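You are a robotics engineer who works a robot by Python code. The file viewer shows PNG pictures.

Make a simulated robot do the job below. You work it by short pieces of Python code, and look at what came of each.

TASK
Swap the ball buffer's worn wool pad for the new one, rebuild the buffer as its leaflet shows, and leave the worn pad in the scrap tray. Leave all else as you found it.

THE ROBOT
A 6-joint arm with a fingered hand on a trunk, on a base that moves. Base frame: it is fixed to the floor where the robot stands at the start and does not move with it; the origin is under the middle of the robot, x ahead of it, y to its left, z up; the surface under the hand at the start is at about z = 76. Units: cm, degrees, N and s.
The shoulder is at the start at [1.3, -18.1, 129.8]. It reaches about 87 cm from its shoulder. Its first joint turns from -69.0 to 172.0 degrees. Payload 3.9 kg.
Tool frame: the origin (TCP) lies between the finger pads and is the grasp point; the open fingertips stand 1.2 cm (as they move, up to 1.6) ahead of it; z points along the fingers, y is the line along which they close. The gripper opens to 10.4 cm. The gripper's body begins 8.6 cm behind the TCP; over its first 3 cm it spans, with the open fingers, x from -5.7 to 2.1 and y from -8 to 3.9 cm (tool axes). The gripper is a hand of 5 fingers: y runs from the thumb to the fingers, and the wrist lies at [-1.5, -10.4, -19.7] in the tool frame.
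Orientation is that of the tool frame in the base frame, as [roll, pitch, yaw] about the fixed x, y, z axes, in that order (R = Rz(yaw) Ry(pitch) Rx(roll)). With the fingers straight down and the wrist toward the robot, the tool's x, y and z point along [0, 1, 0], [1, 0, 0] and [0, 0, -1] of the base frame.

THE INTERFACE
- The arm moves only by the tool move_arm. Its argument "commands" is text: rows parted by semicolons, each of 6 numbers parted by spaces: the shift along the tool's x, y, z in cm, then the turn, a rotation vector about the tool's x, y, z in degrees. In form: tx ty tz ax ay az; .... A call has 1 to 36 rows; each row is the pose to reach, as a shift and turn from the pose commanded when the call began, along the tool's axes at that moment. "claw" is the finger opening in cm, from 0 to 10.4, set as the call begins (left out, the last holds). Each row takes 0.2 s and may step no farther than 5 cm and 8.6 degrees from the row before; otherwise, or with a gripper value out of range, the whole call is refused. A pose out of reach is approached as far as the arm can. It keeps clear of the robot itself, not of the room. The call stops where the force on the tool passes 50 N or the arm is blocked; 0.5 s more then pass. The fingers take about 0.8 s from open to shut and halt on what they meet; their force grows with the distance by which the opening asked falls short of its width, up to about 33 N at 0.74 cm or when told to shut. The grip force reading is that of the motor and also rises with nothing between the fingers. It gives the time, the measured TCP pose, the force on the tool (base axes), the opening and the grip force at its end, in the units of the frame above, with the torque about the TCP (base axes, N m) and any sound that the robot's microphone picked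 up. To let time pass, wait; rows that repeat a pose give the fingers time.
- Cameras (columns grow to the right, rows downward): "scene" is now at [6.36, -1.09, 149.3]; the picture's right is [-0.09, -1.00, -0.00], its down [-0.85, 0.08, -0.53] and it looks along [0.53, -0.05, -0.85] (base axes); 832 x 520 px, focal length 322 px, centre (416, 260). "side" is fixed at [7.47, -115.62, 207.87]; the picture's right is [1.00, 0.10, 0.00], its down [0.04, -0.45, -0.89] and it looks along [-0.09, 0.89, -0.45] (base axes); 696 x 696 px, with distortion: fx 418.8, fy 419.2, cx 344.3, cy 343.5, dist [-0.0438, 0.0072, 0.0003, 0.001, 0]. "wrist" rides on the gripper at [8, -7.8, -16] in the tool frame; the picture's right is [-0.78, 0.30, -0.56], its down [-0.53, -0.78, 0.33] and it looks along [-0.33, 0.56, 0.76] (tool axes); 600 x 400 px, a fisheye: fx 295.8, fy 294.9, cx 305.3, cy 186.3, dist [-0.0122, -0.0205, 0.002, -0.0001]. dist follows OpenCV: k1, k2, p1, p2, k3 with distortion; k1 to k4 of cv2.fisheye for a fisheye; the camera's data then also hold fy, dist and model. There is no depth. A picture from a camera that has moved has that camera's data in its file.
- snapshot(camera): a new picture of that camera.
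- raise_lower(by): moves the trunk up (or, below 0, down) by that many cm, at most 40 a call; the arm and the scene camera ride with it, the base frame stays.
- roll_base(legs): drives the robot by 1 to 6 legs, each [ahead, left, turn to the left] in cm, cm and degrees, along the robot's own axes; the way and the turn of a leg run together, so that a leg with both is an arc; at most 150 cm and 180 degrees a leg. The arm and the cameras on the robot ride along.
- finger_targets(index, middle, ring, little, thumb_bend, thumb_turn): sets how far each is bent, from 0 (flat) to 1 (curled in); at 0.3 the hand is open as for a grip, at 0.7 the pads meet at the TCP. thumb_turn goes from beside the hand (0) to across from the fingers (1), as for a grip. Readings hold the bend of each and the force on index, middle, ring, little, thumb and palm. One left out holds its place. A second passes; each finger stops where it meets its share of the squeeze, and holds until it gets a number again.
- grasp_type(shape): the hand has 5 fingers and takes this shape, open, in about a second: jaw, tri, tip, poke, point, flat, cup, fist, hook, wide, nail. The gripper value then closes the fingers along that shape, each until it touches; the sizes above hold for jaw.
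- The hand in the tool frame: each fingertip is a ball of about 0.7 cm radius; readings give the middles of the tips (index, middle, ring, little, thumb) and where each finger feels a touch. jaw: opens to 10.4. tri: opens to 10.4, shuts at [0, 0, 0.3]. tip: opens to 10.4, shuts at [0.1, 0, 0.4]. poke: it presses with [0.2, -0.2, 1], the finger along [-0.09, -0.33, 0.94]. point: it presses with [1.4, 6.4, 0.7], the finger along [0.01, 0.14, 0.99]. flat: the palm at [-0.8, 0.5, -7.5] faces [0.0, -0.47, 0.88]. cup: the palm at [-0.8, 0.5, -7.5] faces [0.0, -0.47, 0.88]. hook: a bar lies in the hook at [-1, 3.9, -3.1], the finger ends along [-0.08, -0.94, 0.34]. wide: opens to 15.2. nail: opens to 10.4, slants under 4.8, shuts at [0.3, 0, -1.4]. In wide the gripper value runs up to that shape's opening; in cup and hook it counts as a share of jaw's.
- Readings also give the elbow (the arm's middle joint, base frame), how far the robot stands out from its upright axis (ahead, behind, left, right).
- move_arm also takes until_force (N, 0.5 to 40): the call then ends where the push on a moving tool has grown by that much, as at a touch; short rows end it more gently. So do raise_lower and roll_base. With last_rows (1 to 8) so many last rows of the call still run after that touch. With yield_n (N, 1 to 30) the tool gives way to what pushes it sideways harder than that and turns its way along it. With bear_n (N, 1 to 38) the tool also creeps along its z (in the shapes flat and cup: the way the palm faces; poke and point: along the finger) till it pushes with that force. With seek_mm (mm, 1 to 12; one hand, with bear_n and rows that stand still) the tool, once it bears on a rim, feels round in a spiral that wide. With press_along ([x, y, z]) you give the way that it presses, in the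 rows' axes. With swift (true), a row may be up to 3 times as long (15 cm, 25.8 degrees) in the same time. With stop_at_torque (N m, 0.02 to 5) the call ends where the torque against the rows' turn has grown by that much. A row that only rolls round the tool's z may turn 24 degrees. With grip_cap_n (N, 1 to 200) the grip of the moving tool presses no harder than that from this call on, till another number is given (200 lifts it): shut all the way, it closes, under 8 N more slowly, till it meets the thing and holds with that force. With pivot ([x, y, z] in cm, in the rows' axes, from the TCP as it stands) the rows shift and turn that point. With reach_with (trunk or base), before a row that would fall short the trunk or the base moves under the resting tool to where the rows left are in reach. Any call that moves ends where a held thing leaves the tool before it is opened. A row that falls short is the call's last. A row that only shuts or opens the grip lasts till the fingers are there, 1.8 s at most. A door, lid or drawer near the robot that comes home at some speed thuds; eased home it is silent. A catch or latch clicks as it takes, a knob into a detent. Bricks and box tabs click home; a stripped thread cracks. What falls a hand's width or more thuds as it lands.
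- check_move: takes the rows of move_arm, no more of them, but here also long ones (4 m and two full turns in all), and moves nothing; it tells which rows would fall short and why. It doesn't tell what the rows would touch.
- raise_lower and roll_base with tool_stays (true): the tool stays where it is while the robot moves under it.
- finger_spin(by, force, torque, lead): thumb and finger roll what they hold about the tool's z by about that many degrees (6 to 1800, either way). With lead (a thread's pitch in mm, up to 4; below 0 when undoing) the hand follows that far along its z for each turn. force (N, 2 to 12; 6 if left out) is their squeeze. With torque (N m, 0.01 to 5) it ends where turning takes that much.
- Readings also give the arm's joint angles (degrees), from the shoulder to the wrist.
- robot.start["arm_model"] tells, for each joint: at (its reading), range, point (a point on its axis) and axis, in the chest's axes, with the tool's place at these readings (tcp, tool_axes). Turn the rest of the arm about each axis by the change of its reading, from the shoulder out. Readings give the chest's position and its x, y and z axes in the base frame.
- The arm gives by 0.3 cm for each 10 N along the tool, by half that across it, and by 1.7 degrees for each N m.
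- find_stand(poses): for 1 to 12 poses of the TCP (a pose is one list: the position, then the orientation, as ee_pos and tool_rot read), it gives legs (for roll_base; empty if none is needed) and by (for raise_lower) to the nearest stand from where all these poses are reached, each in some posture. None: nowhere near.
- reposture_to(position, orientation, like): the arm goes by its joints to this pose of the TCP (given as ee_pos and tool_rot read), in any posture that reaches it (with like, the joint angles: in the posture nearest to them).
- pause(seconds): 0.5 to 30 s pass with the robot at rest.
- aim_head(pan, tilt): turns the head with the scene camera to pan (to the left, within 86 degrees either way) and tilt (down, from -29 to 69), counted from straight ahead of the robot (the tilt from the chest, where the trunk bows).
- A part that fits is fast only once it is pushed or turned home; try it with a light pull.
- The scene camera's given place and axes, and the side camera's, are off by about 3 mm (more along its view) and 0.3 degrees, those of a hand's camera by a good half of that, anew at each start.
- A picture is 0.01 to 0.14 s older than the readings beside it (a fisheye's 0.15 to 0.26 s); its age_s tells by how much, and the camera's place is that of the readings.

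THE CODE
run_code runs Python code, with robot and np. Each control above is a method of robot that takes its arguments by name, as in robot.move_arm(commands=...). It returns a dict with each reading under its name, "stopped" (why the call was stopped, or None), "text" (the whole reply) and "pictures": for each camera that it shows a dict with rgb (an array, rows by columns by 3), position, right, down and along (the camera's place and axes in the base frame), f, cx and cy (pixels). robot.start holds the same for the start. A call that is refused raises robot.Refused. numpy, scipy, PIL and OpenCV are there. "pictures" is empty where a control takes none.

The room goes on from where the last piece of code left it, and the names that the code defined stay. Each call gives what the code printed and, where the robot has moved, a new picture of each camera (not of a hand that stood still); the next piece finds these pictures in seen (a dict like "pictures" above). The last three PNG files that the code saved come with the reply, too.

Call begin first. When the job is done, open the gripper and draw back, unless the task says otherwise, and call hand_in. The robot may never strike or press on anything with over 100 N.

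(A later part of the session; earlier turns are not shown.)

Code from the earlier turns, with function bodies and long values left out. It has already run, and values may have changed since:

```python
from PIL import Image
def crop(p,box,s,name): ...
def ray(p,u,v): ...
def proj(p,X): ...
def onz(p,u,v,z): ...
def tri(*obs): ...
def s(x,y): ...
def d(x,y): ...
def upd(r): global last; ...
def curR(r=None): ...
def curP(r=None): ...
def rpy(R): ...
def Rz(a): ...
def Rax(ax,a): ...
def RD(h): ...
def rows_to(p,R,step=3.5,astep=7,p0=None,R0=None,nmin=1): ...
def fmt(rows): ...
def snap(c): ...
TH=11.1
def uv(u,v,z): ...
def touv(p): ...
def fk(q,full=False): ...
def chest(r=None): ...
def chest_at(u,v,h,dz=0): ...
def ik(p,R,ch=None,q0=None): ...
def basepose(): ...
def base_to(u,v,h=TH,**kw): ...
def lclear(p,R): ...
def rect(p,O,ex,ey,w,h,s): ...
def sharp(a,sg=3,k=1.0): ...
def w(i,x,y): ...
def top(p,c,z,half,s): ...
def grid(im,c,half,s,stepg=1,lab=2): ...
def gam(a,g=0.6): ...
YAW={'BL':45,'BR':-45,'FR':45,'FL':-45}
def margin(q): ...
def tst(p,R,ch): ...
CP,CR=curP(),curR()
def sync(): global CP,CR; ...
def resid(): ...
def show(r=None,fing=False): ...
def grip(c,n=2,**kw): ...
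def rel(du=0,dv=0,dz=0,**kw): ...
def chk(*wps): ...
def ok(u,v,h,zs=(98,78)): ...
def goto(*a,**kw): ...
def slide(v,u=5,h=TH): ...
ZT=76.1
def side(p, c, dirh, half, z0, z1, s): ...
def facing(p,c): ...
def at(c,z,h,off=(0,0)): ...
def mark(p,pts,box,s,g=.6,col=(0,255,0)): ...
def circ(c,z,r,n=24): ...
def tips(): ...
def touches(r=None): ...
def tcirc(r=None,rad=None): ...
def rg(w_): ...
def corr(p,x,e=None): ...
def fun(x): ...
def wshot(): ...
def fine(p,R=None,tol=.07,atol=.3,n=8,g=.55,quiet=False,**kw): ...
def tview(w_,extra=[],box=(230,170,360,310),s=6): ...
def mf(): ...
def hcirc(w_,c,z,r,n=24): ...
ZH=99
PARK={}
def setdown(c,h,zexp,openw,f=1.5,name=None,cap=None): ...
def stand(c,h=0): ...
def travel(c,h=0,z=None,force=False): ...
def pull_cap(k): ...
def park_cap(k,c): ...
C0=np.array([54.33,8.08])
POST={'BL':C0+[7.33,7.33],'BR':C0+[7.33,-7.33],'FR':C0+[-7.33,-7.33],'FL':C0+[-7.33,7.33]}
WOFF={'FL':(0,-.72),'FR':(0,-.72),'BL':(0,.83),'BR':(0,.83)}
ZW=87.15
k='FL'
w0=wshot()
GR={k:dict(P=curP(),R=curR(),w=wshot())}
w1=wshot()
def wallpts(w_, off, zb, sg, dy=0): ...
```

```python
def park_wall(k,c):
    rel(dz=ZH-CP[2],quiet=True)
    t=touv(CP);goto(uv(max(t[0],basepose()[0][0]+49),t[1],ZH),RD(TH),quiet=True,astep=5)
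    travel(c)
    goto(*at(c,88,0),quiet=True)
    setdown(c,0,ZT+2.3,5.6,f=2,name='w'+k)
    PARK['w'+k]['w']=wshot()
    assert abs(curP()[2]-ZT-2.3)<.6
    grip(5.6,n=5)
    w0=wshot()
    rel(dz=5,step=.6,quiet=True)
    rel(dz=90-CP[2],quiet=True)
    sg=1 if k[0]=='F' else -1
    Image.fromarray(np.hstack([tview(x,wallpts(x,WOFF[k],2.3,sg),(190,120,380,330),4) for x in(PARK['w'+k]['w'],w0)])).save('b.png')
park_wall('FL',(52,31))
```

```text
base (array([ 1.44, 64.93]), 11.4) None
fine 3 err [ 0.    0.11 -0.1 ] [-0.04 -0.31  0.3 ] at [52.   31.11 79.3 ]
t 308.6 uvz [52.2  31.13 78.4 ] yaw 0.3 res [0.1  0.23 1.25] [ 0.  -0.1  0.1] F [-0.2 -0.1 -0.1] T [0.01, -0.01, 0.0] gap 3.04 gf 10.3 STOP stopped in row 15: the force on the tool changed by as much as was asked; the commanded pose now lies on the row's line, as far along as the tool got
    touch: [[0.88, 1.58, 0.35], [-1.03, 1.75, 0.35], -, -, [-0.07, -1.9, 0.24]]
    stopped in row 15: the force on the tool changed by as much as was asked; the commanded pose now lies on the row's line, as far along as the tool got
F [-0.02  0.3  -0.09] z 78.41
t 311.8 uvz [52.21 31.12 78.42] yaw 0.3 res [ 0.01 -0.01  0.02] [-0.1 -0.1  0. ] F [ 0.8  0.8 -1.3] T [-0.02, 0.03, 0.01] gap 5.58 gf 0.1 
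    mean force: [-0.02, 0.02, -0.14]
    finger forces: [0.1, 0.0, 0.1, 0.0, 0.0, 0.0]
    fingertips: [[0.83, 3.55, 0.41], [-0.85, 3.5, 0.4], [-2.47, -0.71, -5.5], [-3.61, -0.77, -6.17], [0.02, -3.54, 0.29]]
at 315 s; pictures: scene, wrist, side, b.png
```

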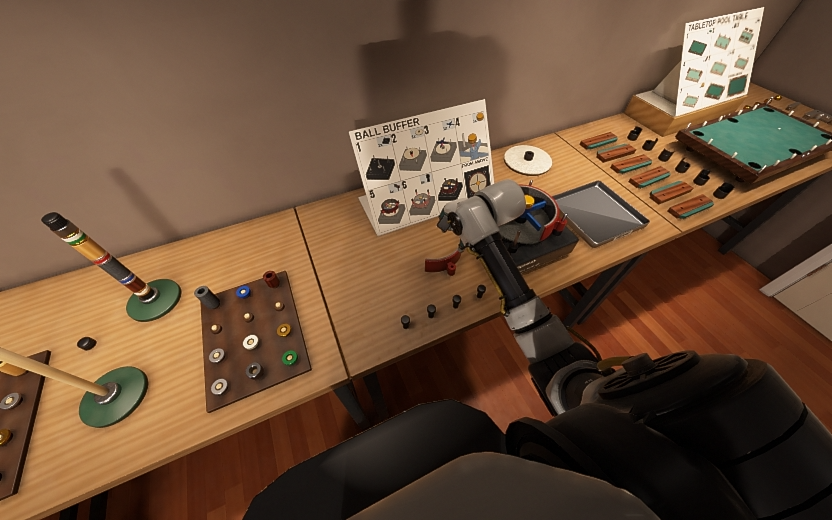

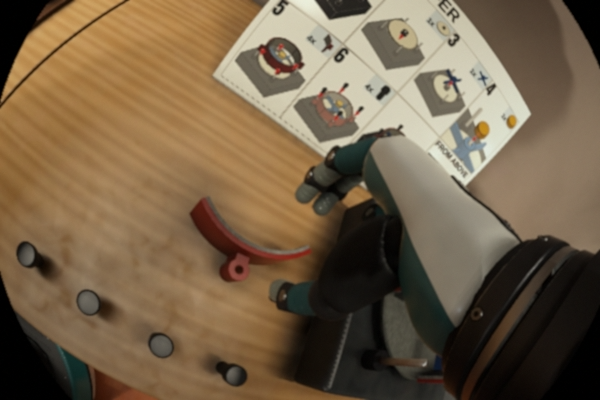

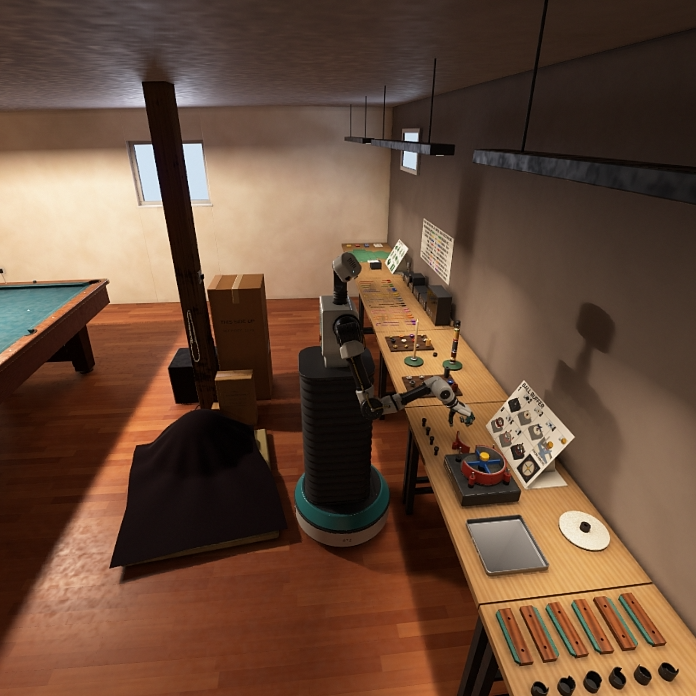

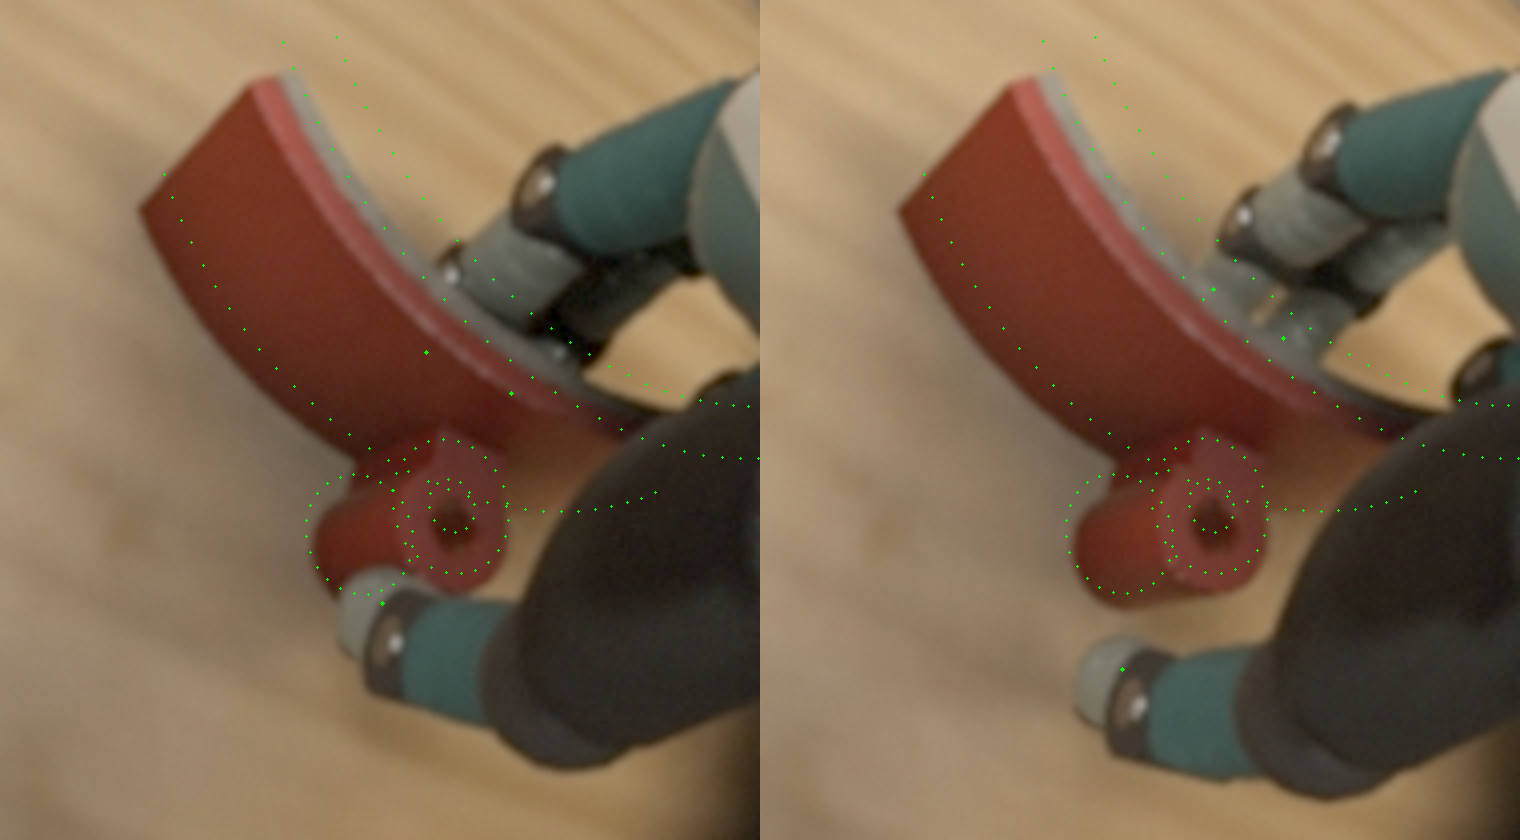

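```python
def pull_wall(k,go=True):
    h=YAW[k];sg=1 if k[0]=='F' else -1
    travel(POST[k],h)
    t=chk(at(POST[k],ZW,h,WOFF[k]))['text'];assert t.startswith('every row'),t
    goto(*at(POST[k],92.8,h,WOFF[k]),claw=5.6,quiet=True)
    fine(*at(POST[k],91.7,h,WOFF[k]),tol=.15)
    r=goto(CP+uv(0,0,ZW-91.7),step=.5,until_force=4)
    assert not r['stopped']
    fine(*at(POST[k],ZW,h,WOFF[k]))
    w0=wshot()
    grip(0,n=7,grip_cap_n=12)
    print(mf())
    GR[k]=dict(P=curP(),R=curR(),w=wshot())
    Image.fromarray(np.hstack([tview(x,[circ(POST[k],87.85,1.1),circ(POST[k],90.1,.4,10),circ(C0,89.85,8.8,120)],(190,130,380,350),4) for x in (w0,GR[k]['w'])])).save('a.png')
    if go: lift_wall(k)
def lift_wall(k):
    sg=1 if k[0]=='F' else -1
    for dz in(1.2,1.5,1.5):
        r=rel(dz=dz,step=.3,until_force=8,quiet=True);F=mf();print(touv(curP()),F,r['stopped'])
        assert not r['stopped']
        if np.hypot(*F[:2])>1.5: rel(du=F[0]*.04,dv=F[1]*.04,quiet=True)
    r=rel(dz=94-CP[2],step=.3,until_force=8,fing=True);print(mf())
    assert not r['stopped']
    w1=wshot()
    Image.fromarray(tview(w1,wallpts(w1,WOFF[k],2.3,sg),(170,120,380,370),4)).save('c.png')
WOFF['FR']=WOFF['FL']=(0,-.66)
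pull_wall('FR')
```

```text
base (array([ 0.33, 28.01]), 11.4) None
fine 3 err [ 0.01 -0.12  0.  ] [-0.08  0.06 -0.  ] at [47.48  1.1  91.7 ]
t 327.6 uvz [47.5   1.16 87.04] yaw 45.0 res [-0.17 -0.13 -0.14] [-0.1  0.2  0. ] F [-0.1 -0.5  0.8] T [0.0, -0.01, -0.02] gap 5.58 gf 0.1 
fine 7 err [ 0.13 -0.04  0.05] [ 0.03 -0.14  0.  ] at [47.6   1.18 87.2 ]
t 336.2 uvz [47.63  1.17 87.2 ] yaw 45.0 res [ 0.02 -0.14  0.07] [ 0.2 -0.3  0.1] F [ 1.6 -0.6  1.6] T [-0.02, 0.0, 0.01] gap 3.07 gf 8.5 
    mean force: [0.72, -0.08, 0.29]
    finger forces: [3.4, 4.1, 0.0, 0.1, 7.4, 0.0]
    fingertips: [[0.86, 2.29, 0.41], [-0.76, 2.08, 0.41], [-2.47, -0.5, -6.46], [-3.69, -0.47, -7.03], [-0.04, -2.36, 0.32]]
    touch: [[0.88, 1.8, 0.47], [-0.92, 1.75, 0.44], -, -, [0.18, -1.93, 0.26]]
[ 1.81 -1.7   1.14]
[47.47  1.24 88.18] [ 2.31 -1.63 -1.95] None
[47.5   1.23 89.73] [ 1.32 -0.18 -0.94] None
[47.55  1.24 91.31] [ 2.45 -1.14 -1.22] None
t 347.4 uvz [47.49  1.13 93.93] yaw 45.1 res [-0.31 -0.08 -0.07] [ 0.2 -0.3  0.2] F [-1.1 -0.1 -0.7] T [0.01, -0.03, 0.0] gap 3.16 gf 12.4 
    finger forces: [5.5, 4.7, 0.1, 0.0, 9.6, 0.0]
    fingertips: [[0.83, 2.23, 0.44], [-0.91, 2.15, 0.44], [-2.44, -0.37, -6.48], [-3.69, -0.47, -7.03], [-0.02, -2.35, 0.3]]
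    touch: [[0.92, 1.85, 0.27], [-0.9, 1.62, 0.34], -, -, [0.1, -1.81, 0.34]]
[-0.06 -0.07 -0.37]
at 348 s; pictures: scene, wrist, side, a.png, c.png
```

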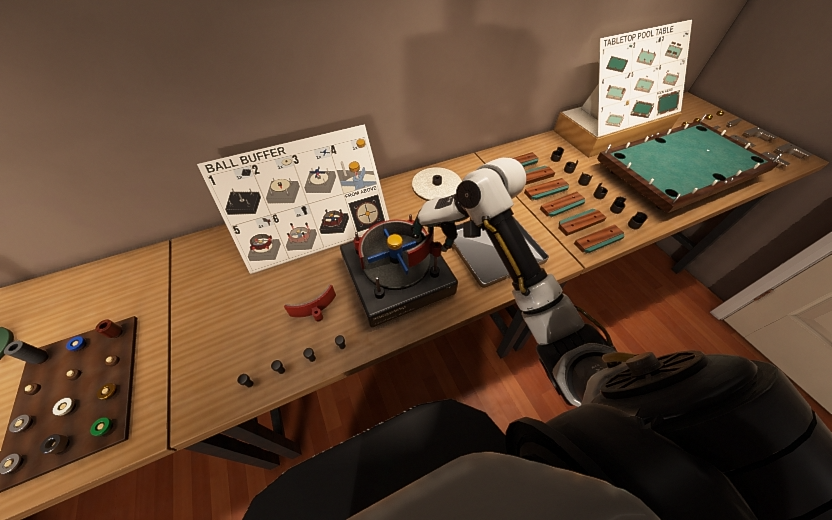

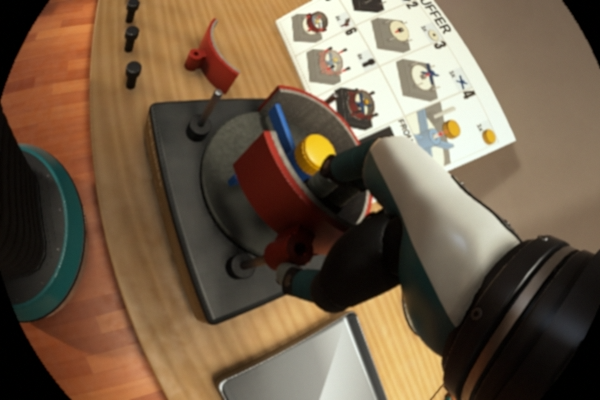

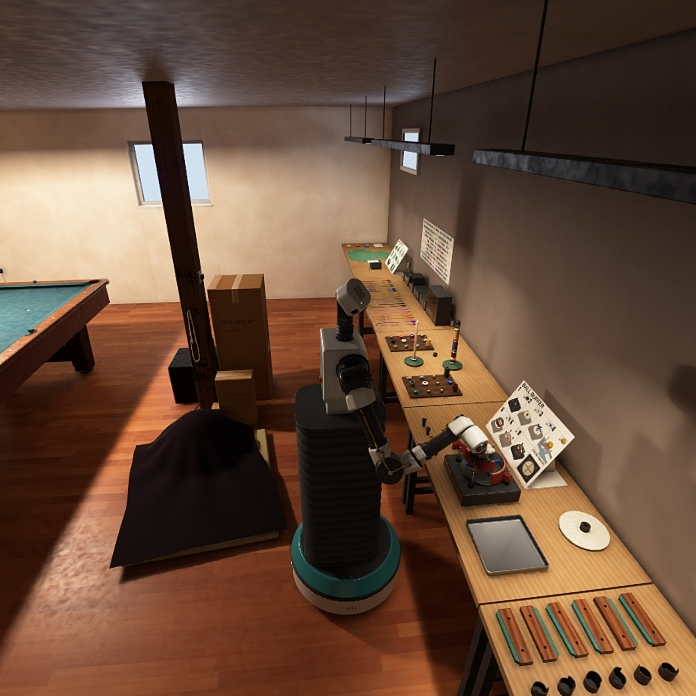

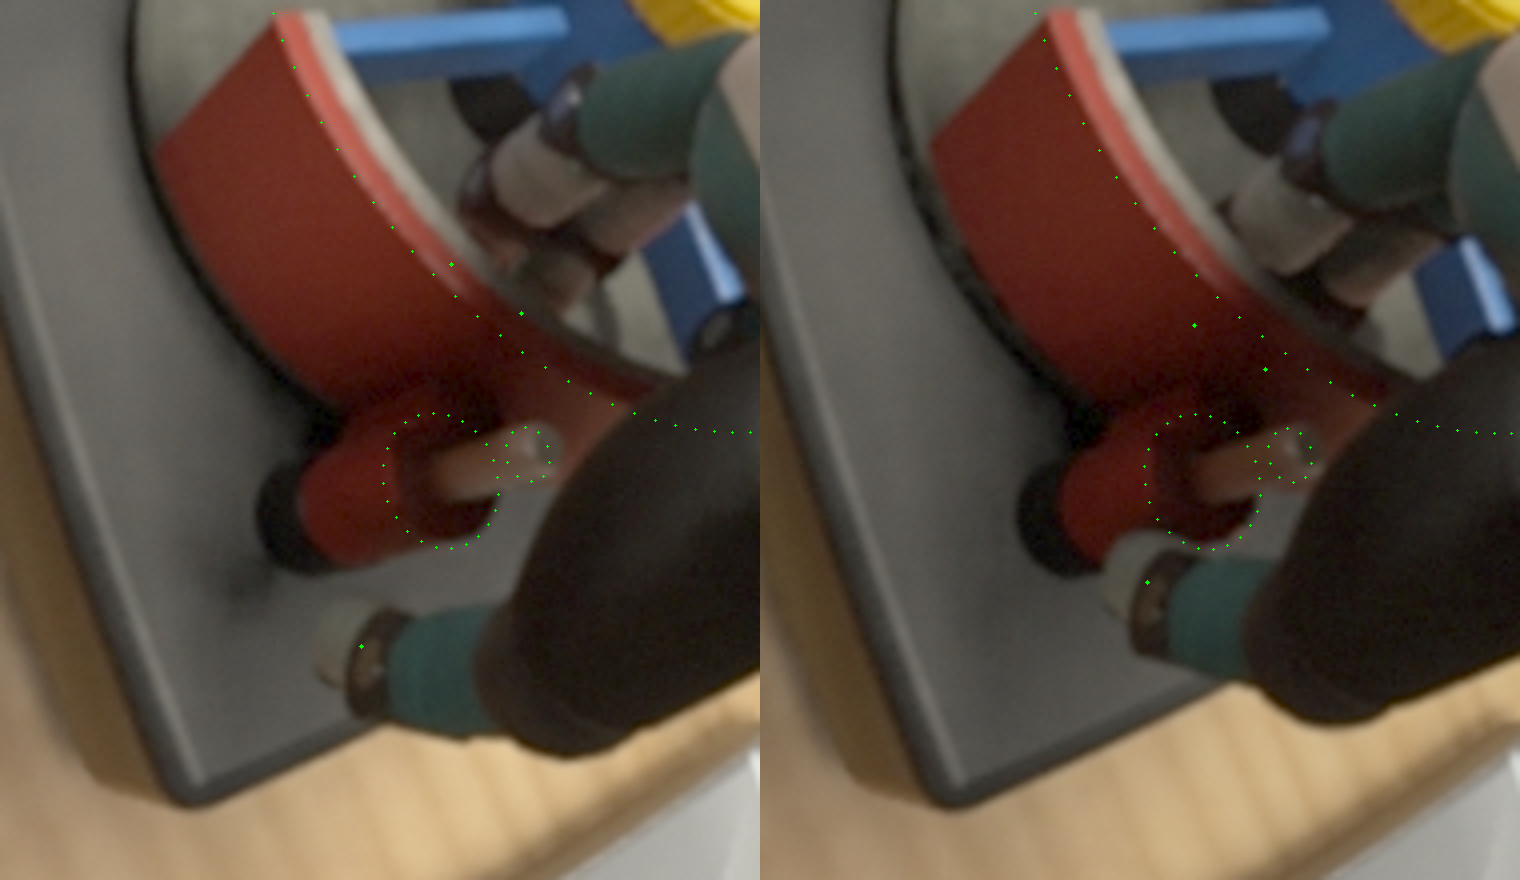

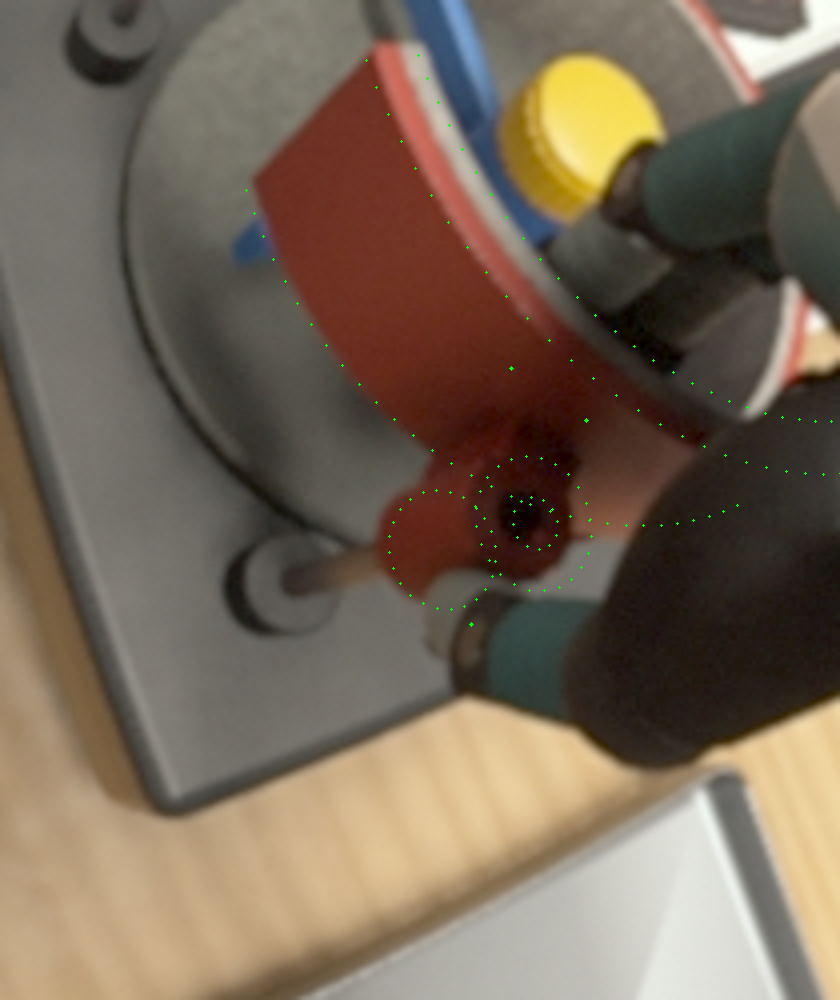

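```python
park_wall('FR',(52,47))
pull_wall('BL',go=False)
```

```text
base (array([ 1.68, 82.33]), 11.3) None
fine 0 err [ 0.   -0.03 -0.03] [ 0.18  0.14 -0.2 ] at [52.   46.97 79.37]
t 363.6 uvz [52.21 46.95 78.28] yaw -0.2 res [ 0.21 -0.05  0.88] [ 0.2  0.  -0.2] F [ 0.  -0.5  0.1] T [-0.04, -0.02, -0.05] gap 3.18 gf 8.9 STOP stopped in row 15: the force on the tool changed by as much as was asked; the commanded pose now lies on the row's line, as far along as the tool got
    touch: [[0.82, 1.69, 0.29], [-0.9, 1.55, 0.3], -, -, [0.1, -1.92, 0.29]]
    stopped in row 15: the force on the tool changed by as much as was asked; the commanded pose now lies on the row's line, as far along as the tool got
F [ 0.27 -0.04  0.04] z 78.3
t 366.9 uvz [52.21 46.93 78.29] yaw -0.2 res [ 0.01 -0.02  0.01] [-0.1 -0.  -0. ] F [-0.1  0.5  0.7] T [0.02, -0.02, -0.01] gap 5.65 gf 0.0 
    mean force: [-0.05, -0.08, -0.06]
    finger forces: [0.0, 0.1, 0.0, 0.0, 0.0, 0.1]
    fingertips: [[0.95, 3.45, 0.36], [-0.75, 3.4, 0.44], [-2.45, -0.63, -5.44], [-3.59, -0.89, -6.14], [-0.06, -3.63, 0.3]]
base (array([ 5.84, 40.38]), 10.7) None
fine 0 err [-0.02 -0.05  0.03] [-0.05  0.28  0.  ] at [61.06 14.77 91.73]
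t 381.0 uvz [61.07 14.85 87.15] yaw 45.0 res [-0.    0.03  0.  ] [-0.1  0.2  0. ] F [-0.3 -0.  -0.5] T [0.01, 0.0, 0.0] gap 5.63 gf 0.0 
fine 0 err [-0.    0.03  0.  ] [-0.11  0.19  0.  ] at [61.07 14.85 87.15]
t 384.4 uvz [61.1  14.88 87.18] yaw 45.0 res [0.02 0.05 0.03] [-0.   0.1  0. ] F [0.4 0.2 0.3] T [0.02, -0.01, 0.03] gap 2.87 gf 9.5 
    mean force: [0.13, 0.22, 0.11]
    finger forces: [3.6, 4.2, 0.1, 0.0, 8.1, 0.0]
    fingertips: [[0.86, 1.94, 0.43], [-0.85, 2.16, 0.44], [-2.49, -0.47, -6.49], [-3.67, -0.56, -7.16], [0.0, -2.18, 0.33]]
    touch: [[0.66, 1.6, 0.42], [-0.72, 1.55, 0.44], -, -, [-0.03, -1.56, 0.29]]
[ 0.61 -0.05 -0.19]
at 386 s; pictures: scene, wrist, side, b.png, a.png
```

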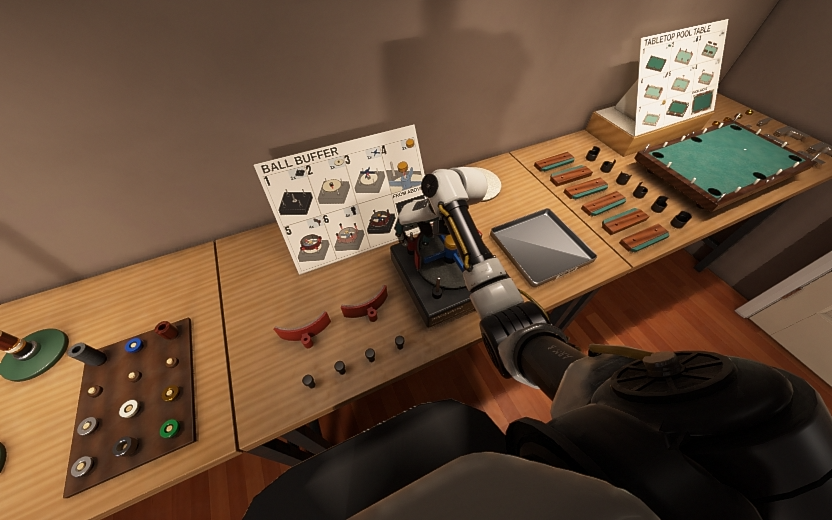

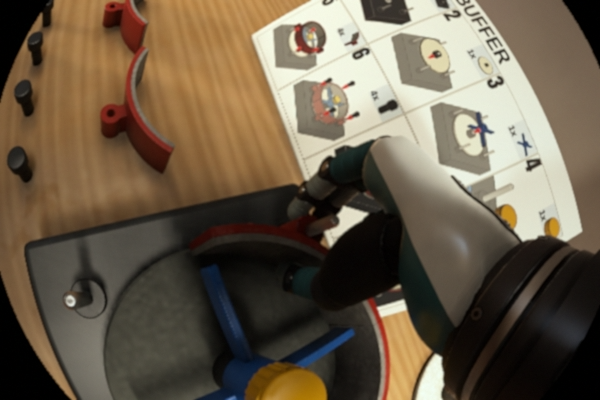

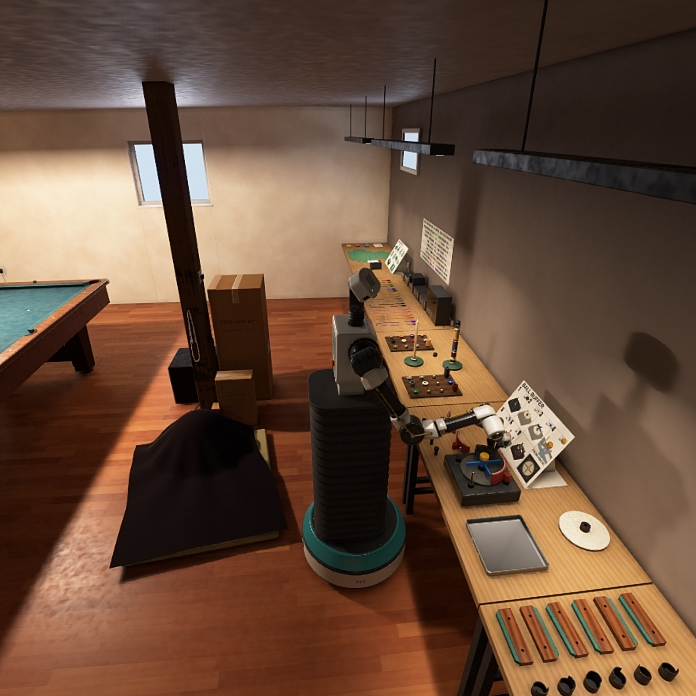

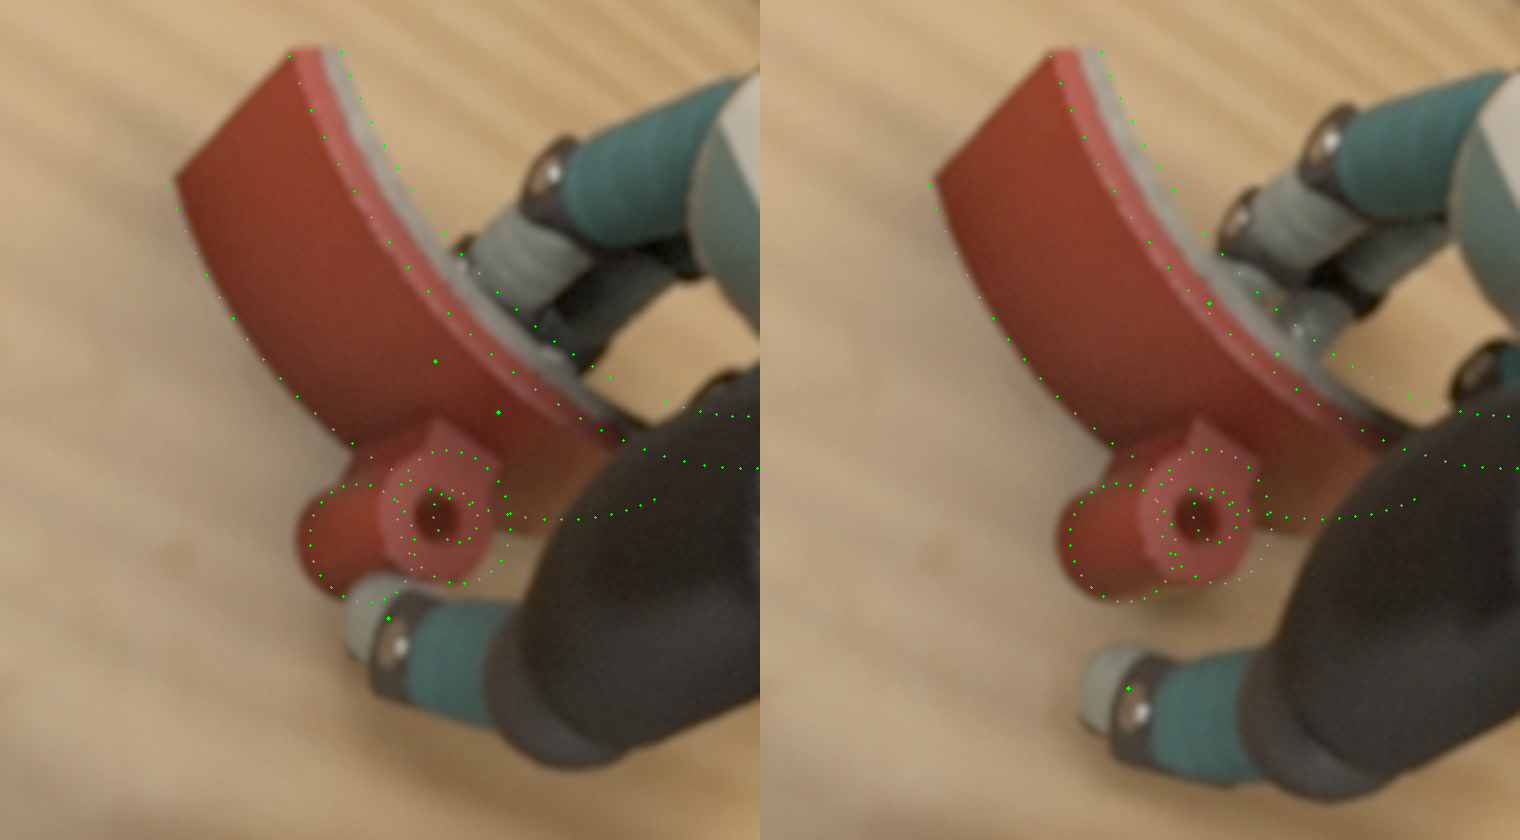

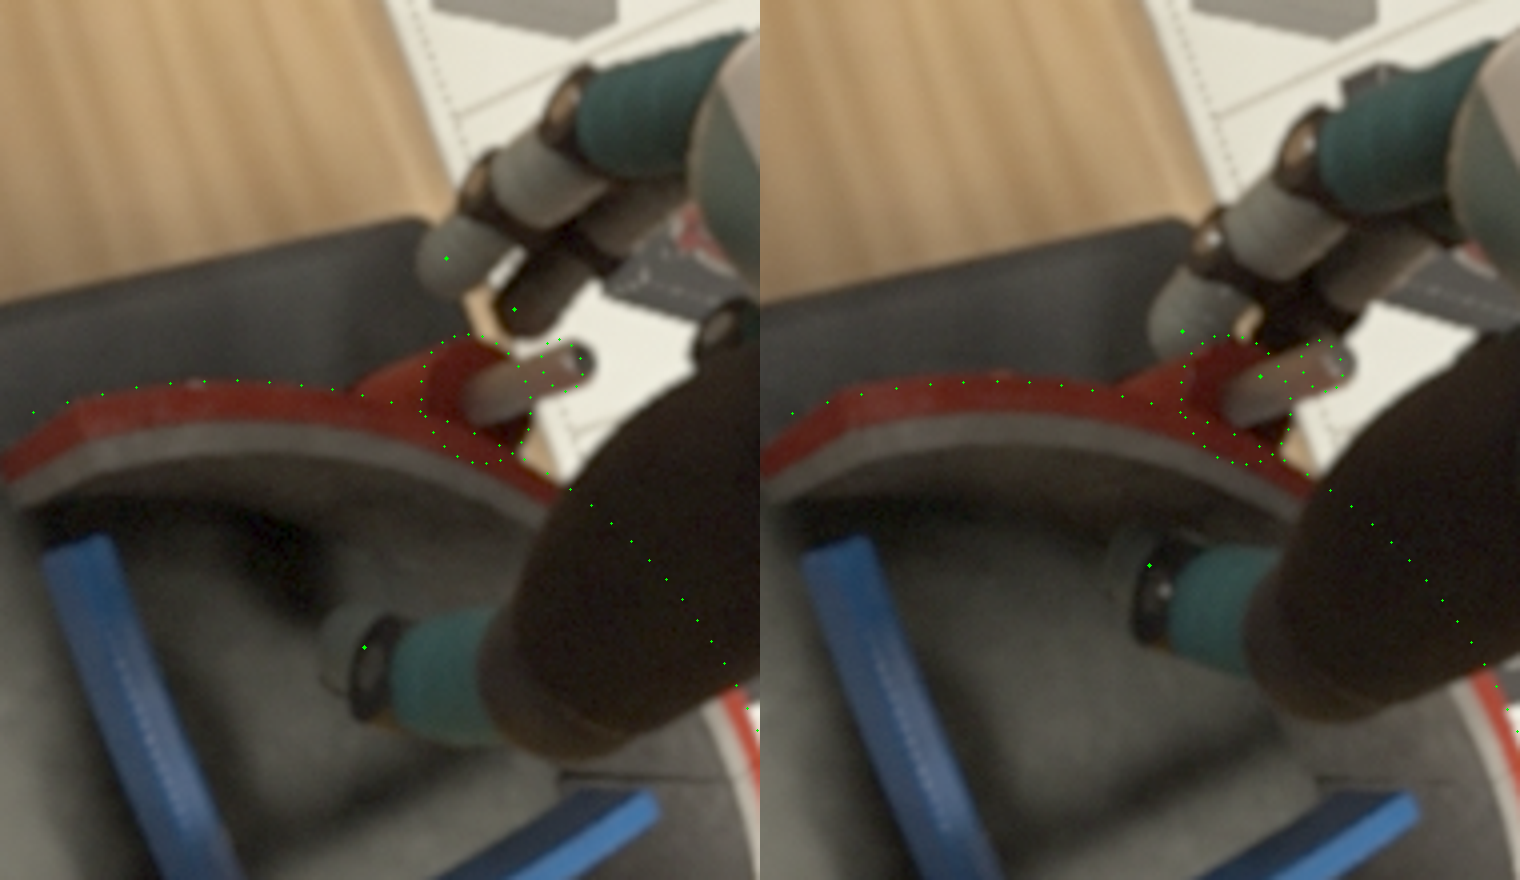

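```python
lift_wall('BL')
```

```text
[61.09 14.95 88.29] [-0.44  2.22 -1.62] None
[61.15 14.98 89.95] [-0.22 -0.7  -0.63] None
[61.12 14.93 91.17] [ 0.03 -1.21 -0.94] None
t 394.6 uvz [61.21 14.94 94.03] yaw 44.9 res [0.15 0.02 0.03] [-0.1  0.2 -0.1] F [-0.5  0.1 -0.6] T [0.01, -0.02, -0.01] gap 2.66 gf 12.3 
    finger forces: [5.2, 5.7, 0.0, 0.1, 10.8, 0.0]
    fingertips: [[0.8, 2.04, 0.45], [-0.86, 2.05, 0.35], [-2.51, -0.46, -6.62], [-3.67, -0.56, -7.16], [-0.07, -2.18, 0.22]]
    touch: [[0.73, 1.5, 0.35], [-0.72, 1.68, 0.4], -, -, [0.03, -1.73, 0.31]]
[-0.07 -0.15 -0.7 ]
at 396 s; pictures: scene, wrist, side, c.png
```

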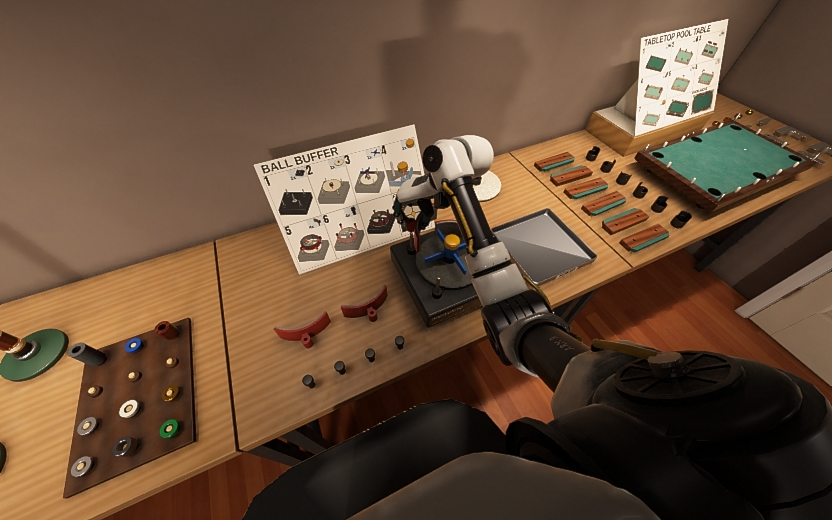

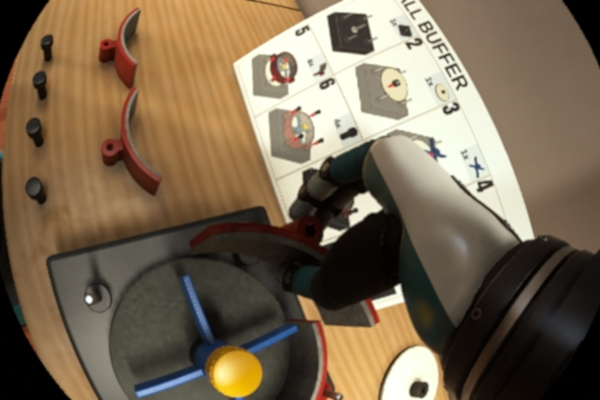

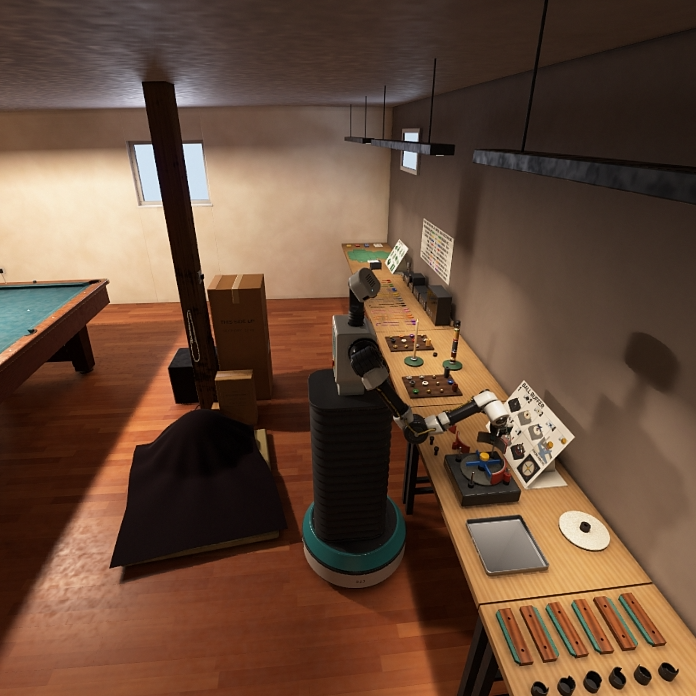

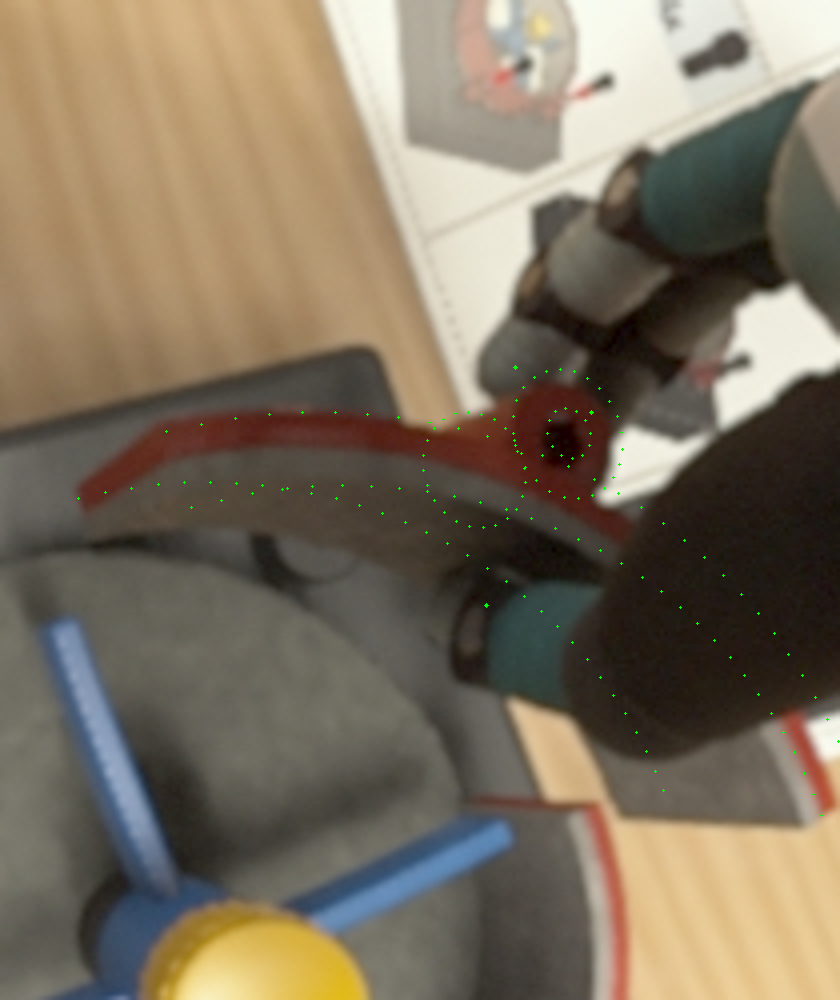

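```python
WOFF['BL']=WOFF['BR']=(0,.78)
park_wall('BL',(64,31))
pull_wall('BR')
```

```text
base (array([ 6.09, 66.55]), 10.8) None
fine 0 err [-0.03  0.03  0.07] [-0.04  0.2   0.2 ] at [63.97 31.03 79.47]
t 409.9 uvz [63.94 30.88 78.46] yaw 0.2 res [-0.06 -0.12  1.06] [-0.1  0.2  0.2] F [ 0.4 -0.4  0. ] T [-0.01, 0.0, 0.02] gap 2.73 gf 11.3 STOP stopped in row 18: the force on the tool changed by as much as was asked; the commanded pose now lies on the row's line, as far along as the tool got
    touch: [[0.71, 1.43, 0.41], [-0.61, 1.65, 0.4], -, -, [0.0, -1.66, 0.26]]
    stopped in row 18: the force on the tool changed by as much as was asked; the commanded pose now lies on the row's line, as far along as the tool got
F [0.03 0.16 0.27] z 78.46
t 413.2 uvz [63.98 31.06 78.39] yaw 0.2 res [ 0.04  0.19 -0.07] [0. 0. 0.] F [ 0.1 -0.5  0.6] T [0.01, -0.01, 0.02] gap 5.57 gf 0.0 
    mean force: [-0.05, -0.16, 0.23]
    finger forces: [0.1, 0.1, 0.0, 0.1, 0.0, 0.0]
    fingertips: [[0.77, 3.44, 0.42], [-0.8, 3.5, 0.4], [-2.43, -0.77, -5.54], [-3.62, -0.77, -6.17], [-0.06, -3.69, 0.31]]
base (array([ 6.2 , 42.81]), 10.9) None
fine 2 err [ 0.09 -0.04  0.06] [-0.03 -0.22  0.2 ] at [61.2   1.26 91.76]
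t 428.8 uvz [61.13  1.33 87.19] yaw -44.8 res [-0.13 -0.13  0.05] [-0.  -0.2  0.1] F [0.2 0.6 0. ] T [-0.02, 0.03, -0.01] gap 5.57 gf 0.2 
fine 0 err [0.02 0.02 0.04] [ 0.03 -0.14  0.2 ] at [61.13  1.33 87.19]
t 432.3 uvz [61.15  1.3  87.17] yaw -44.8 res [-0.1  -0.16  0.03] [-0.  -0.2  0.1] F [ 0.6 -1.7 -0.2] T [-0.01, -0.07, -0.03] gap 2.75 gf 11.7 
    mean force: [0.4, -0.72, -0.04]
    finger forces: [5.4, 6.1, 0.0, 0.0, 9.9, 0.1]
    fingertips: [[0.89, 2.05, 0.36], [-0.8, 2.03, 0.38], [-2.55, -0.54, -6.52], [-3.73, -0.57, -7.08], [0.03, -2.24, 0.31]]
    touch: [[0.74, 1.51, 0.43], [-0.7, 1.6, 0.37], -, -, [0.02, -1.7, 0.26]]
[ 0.83 -1.89 -0.3 ]
[61.15  1.27 88.41] [-0.24 -1.04 -0.89] None
[61.12  1.3  89.71] [-0.03  0.07 -0.78] None
[61.12  1.21 91.27] [ 1.21 -0.76 -0.87] None
t 441.8 uvz [61.09  1.25 94.04] yaw -44.8 res [-0.16 -0.21  0.04] [-0.1 -0.3  0.1] F [-0.3  0.3 -0.6] T [0.01, -0.01, -0.01] gap 2.56 gf 12.2 
    finger forces: [5.7, 5.8, 0.0, 0.0, 11.0, 0.1]
    fingertips: [[0.89, 2.05, 0.36], [-0.83, 1.99, 0.48], [-2.55, -0.54, -6.52], [-3.73, -0.57, -7.08], [0.03, -2.2, 0.3]]
    touch: [[0.71, 1.47, 0.39], [-0.63, 1.62, 0.43], -, -, [0.15, -1.74, 0.28]]
[ 0.02  0.05 -0.98]
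at 443 s; pictures: scene, wrist, side, b.png, a.png, c.png
```

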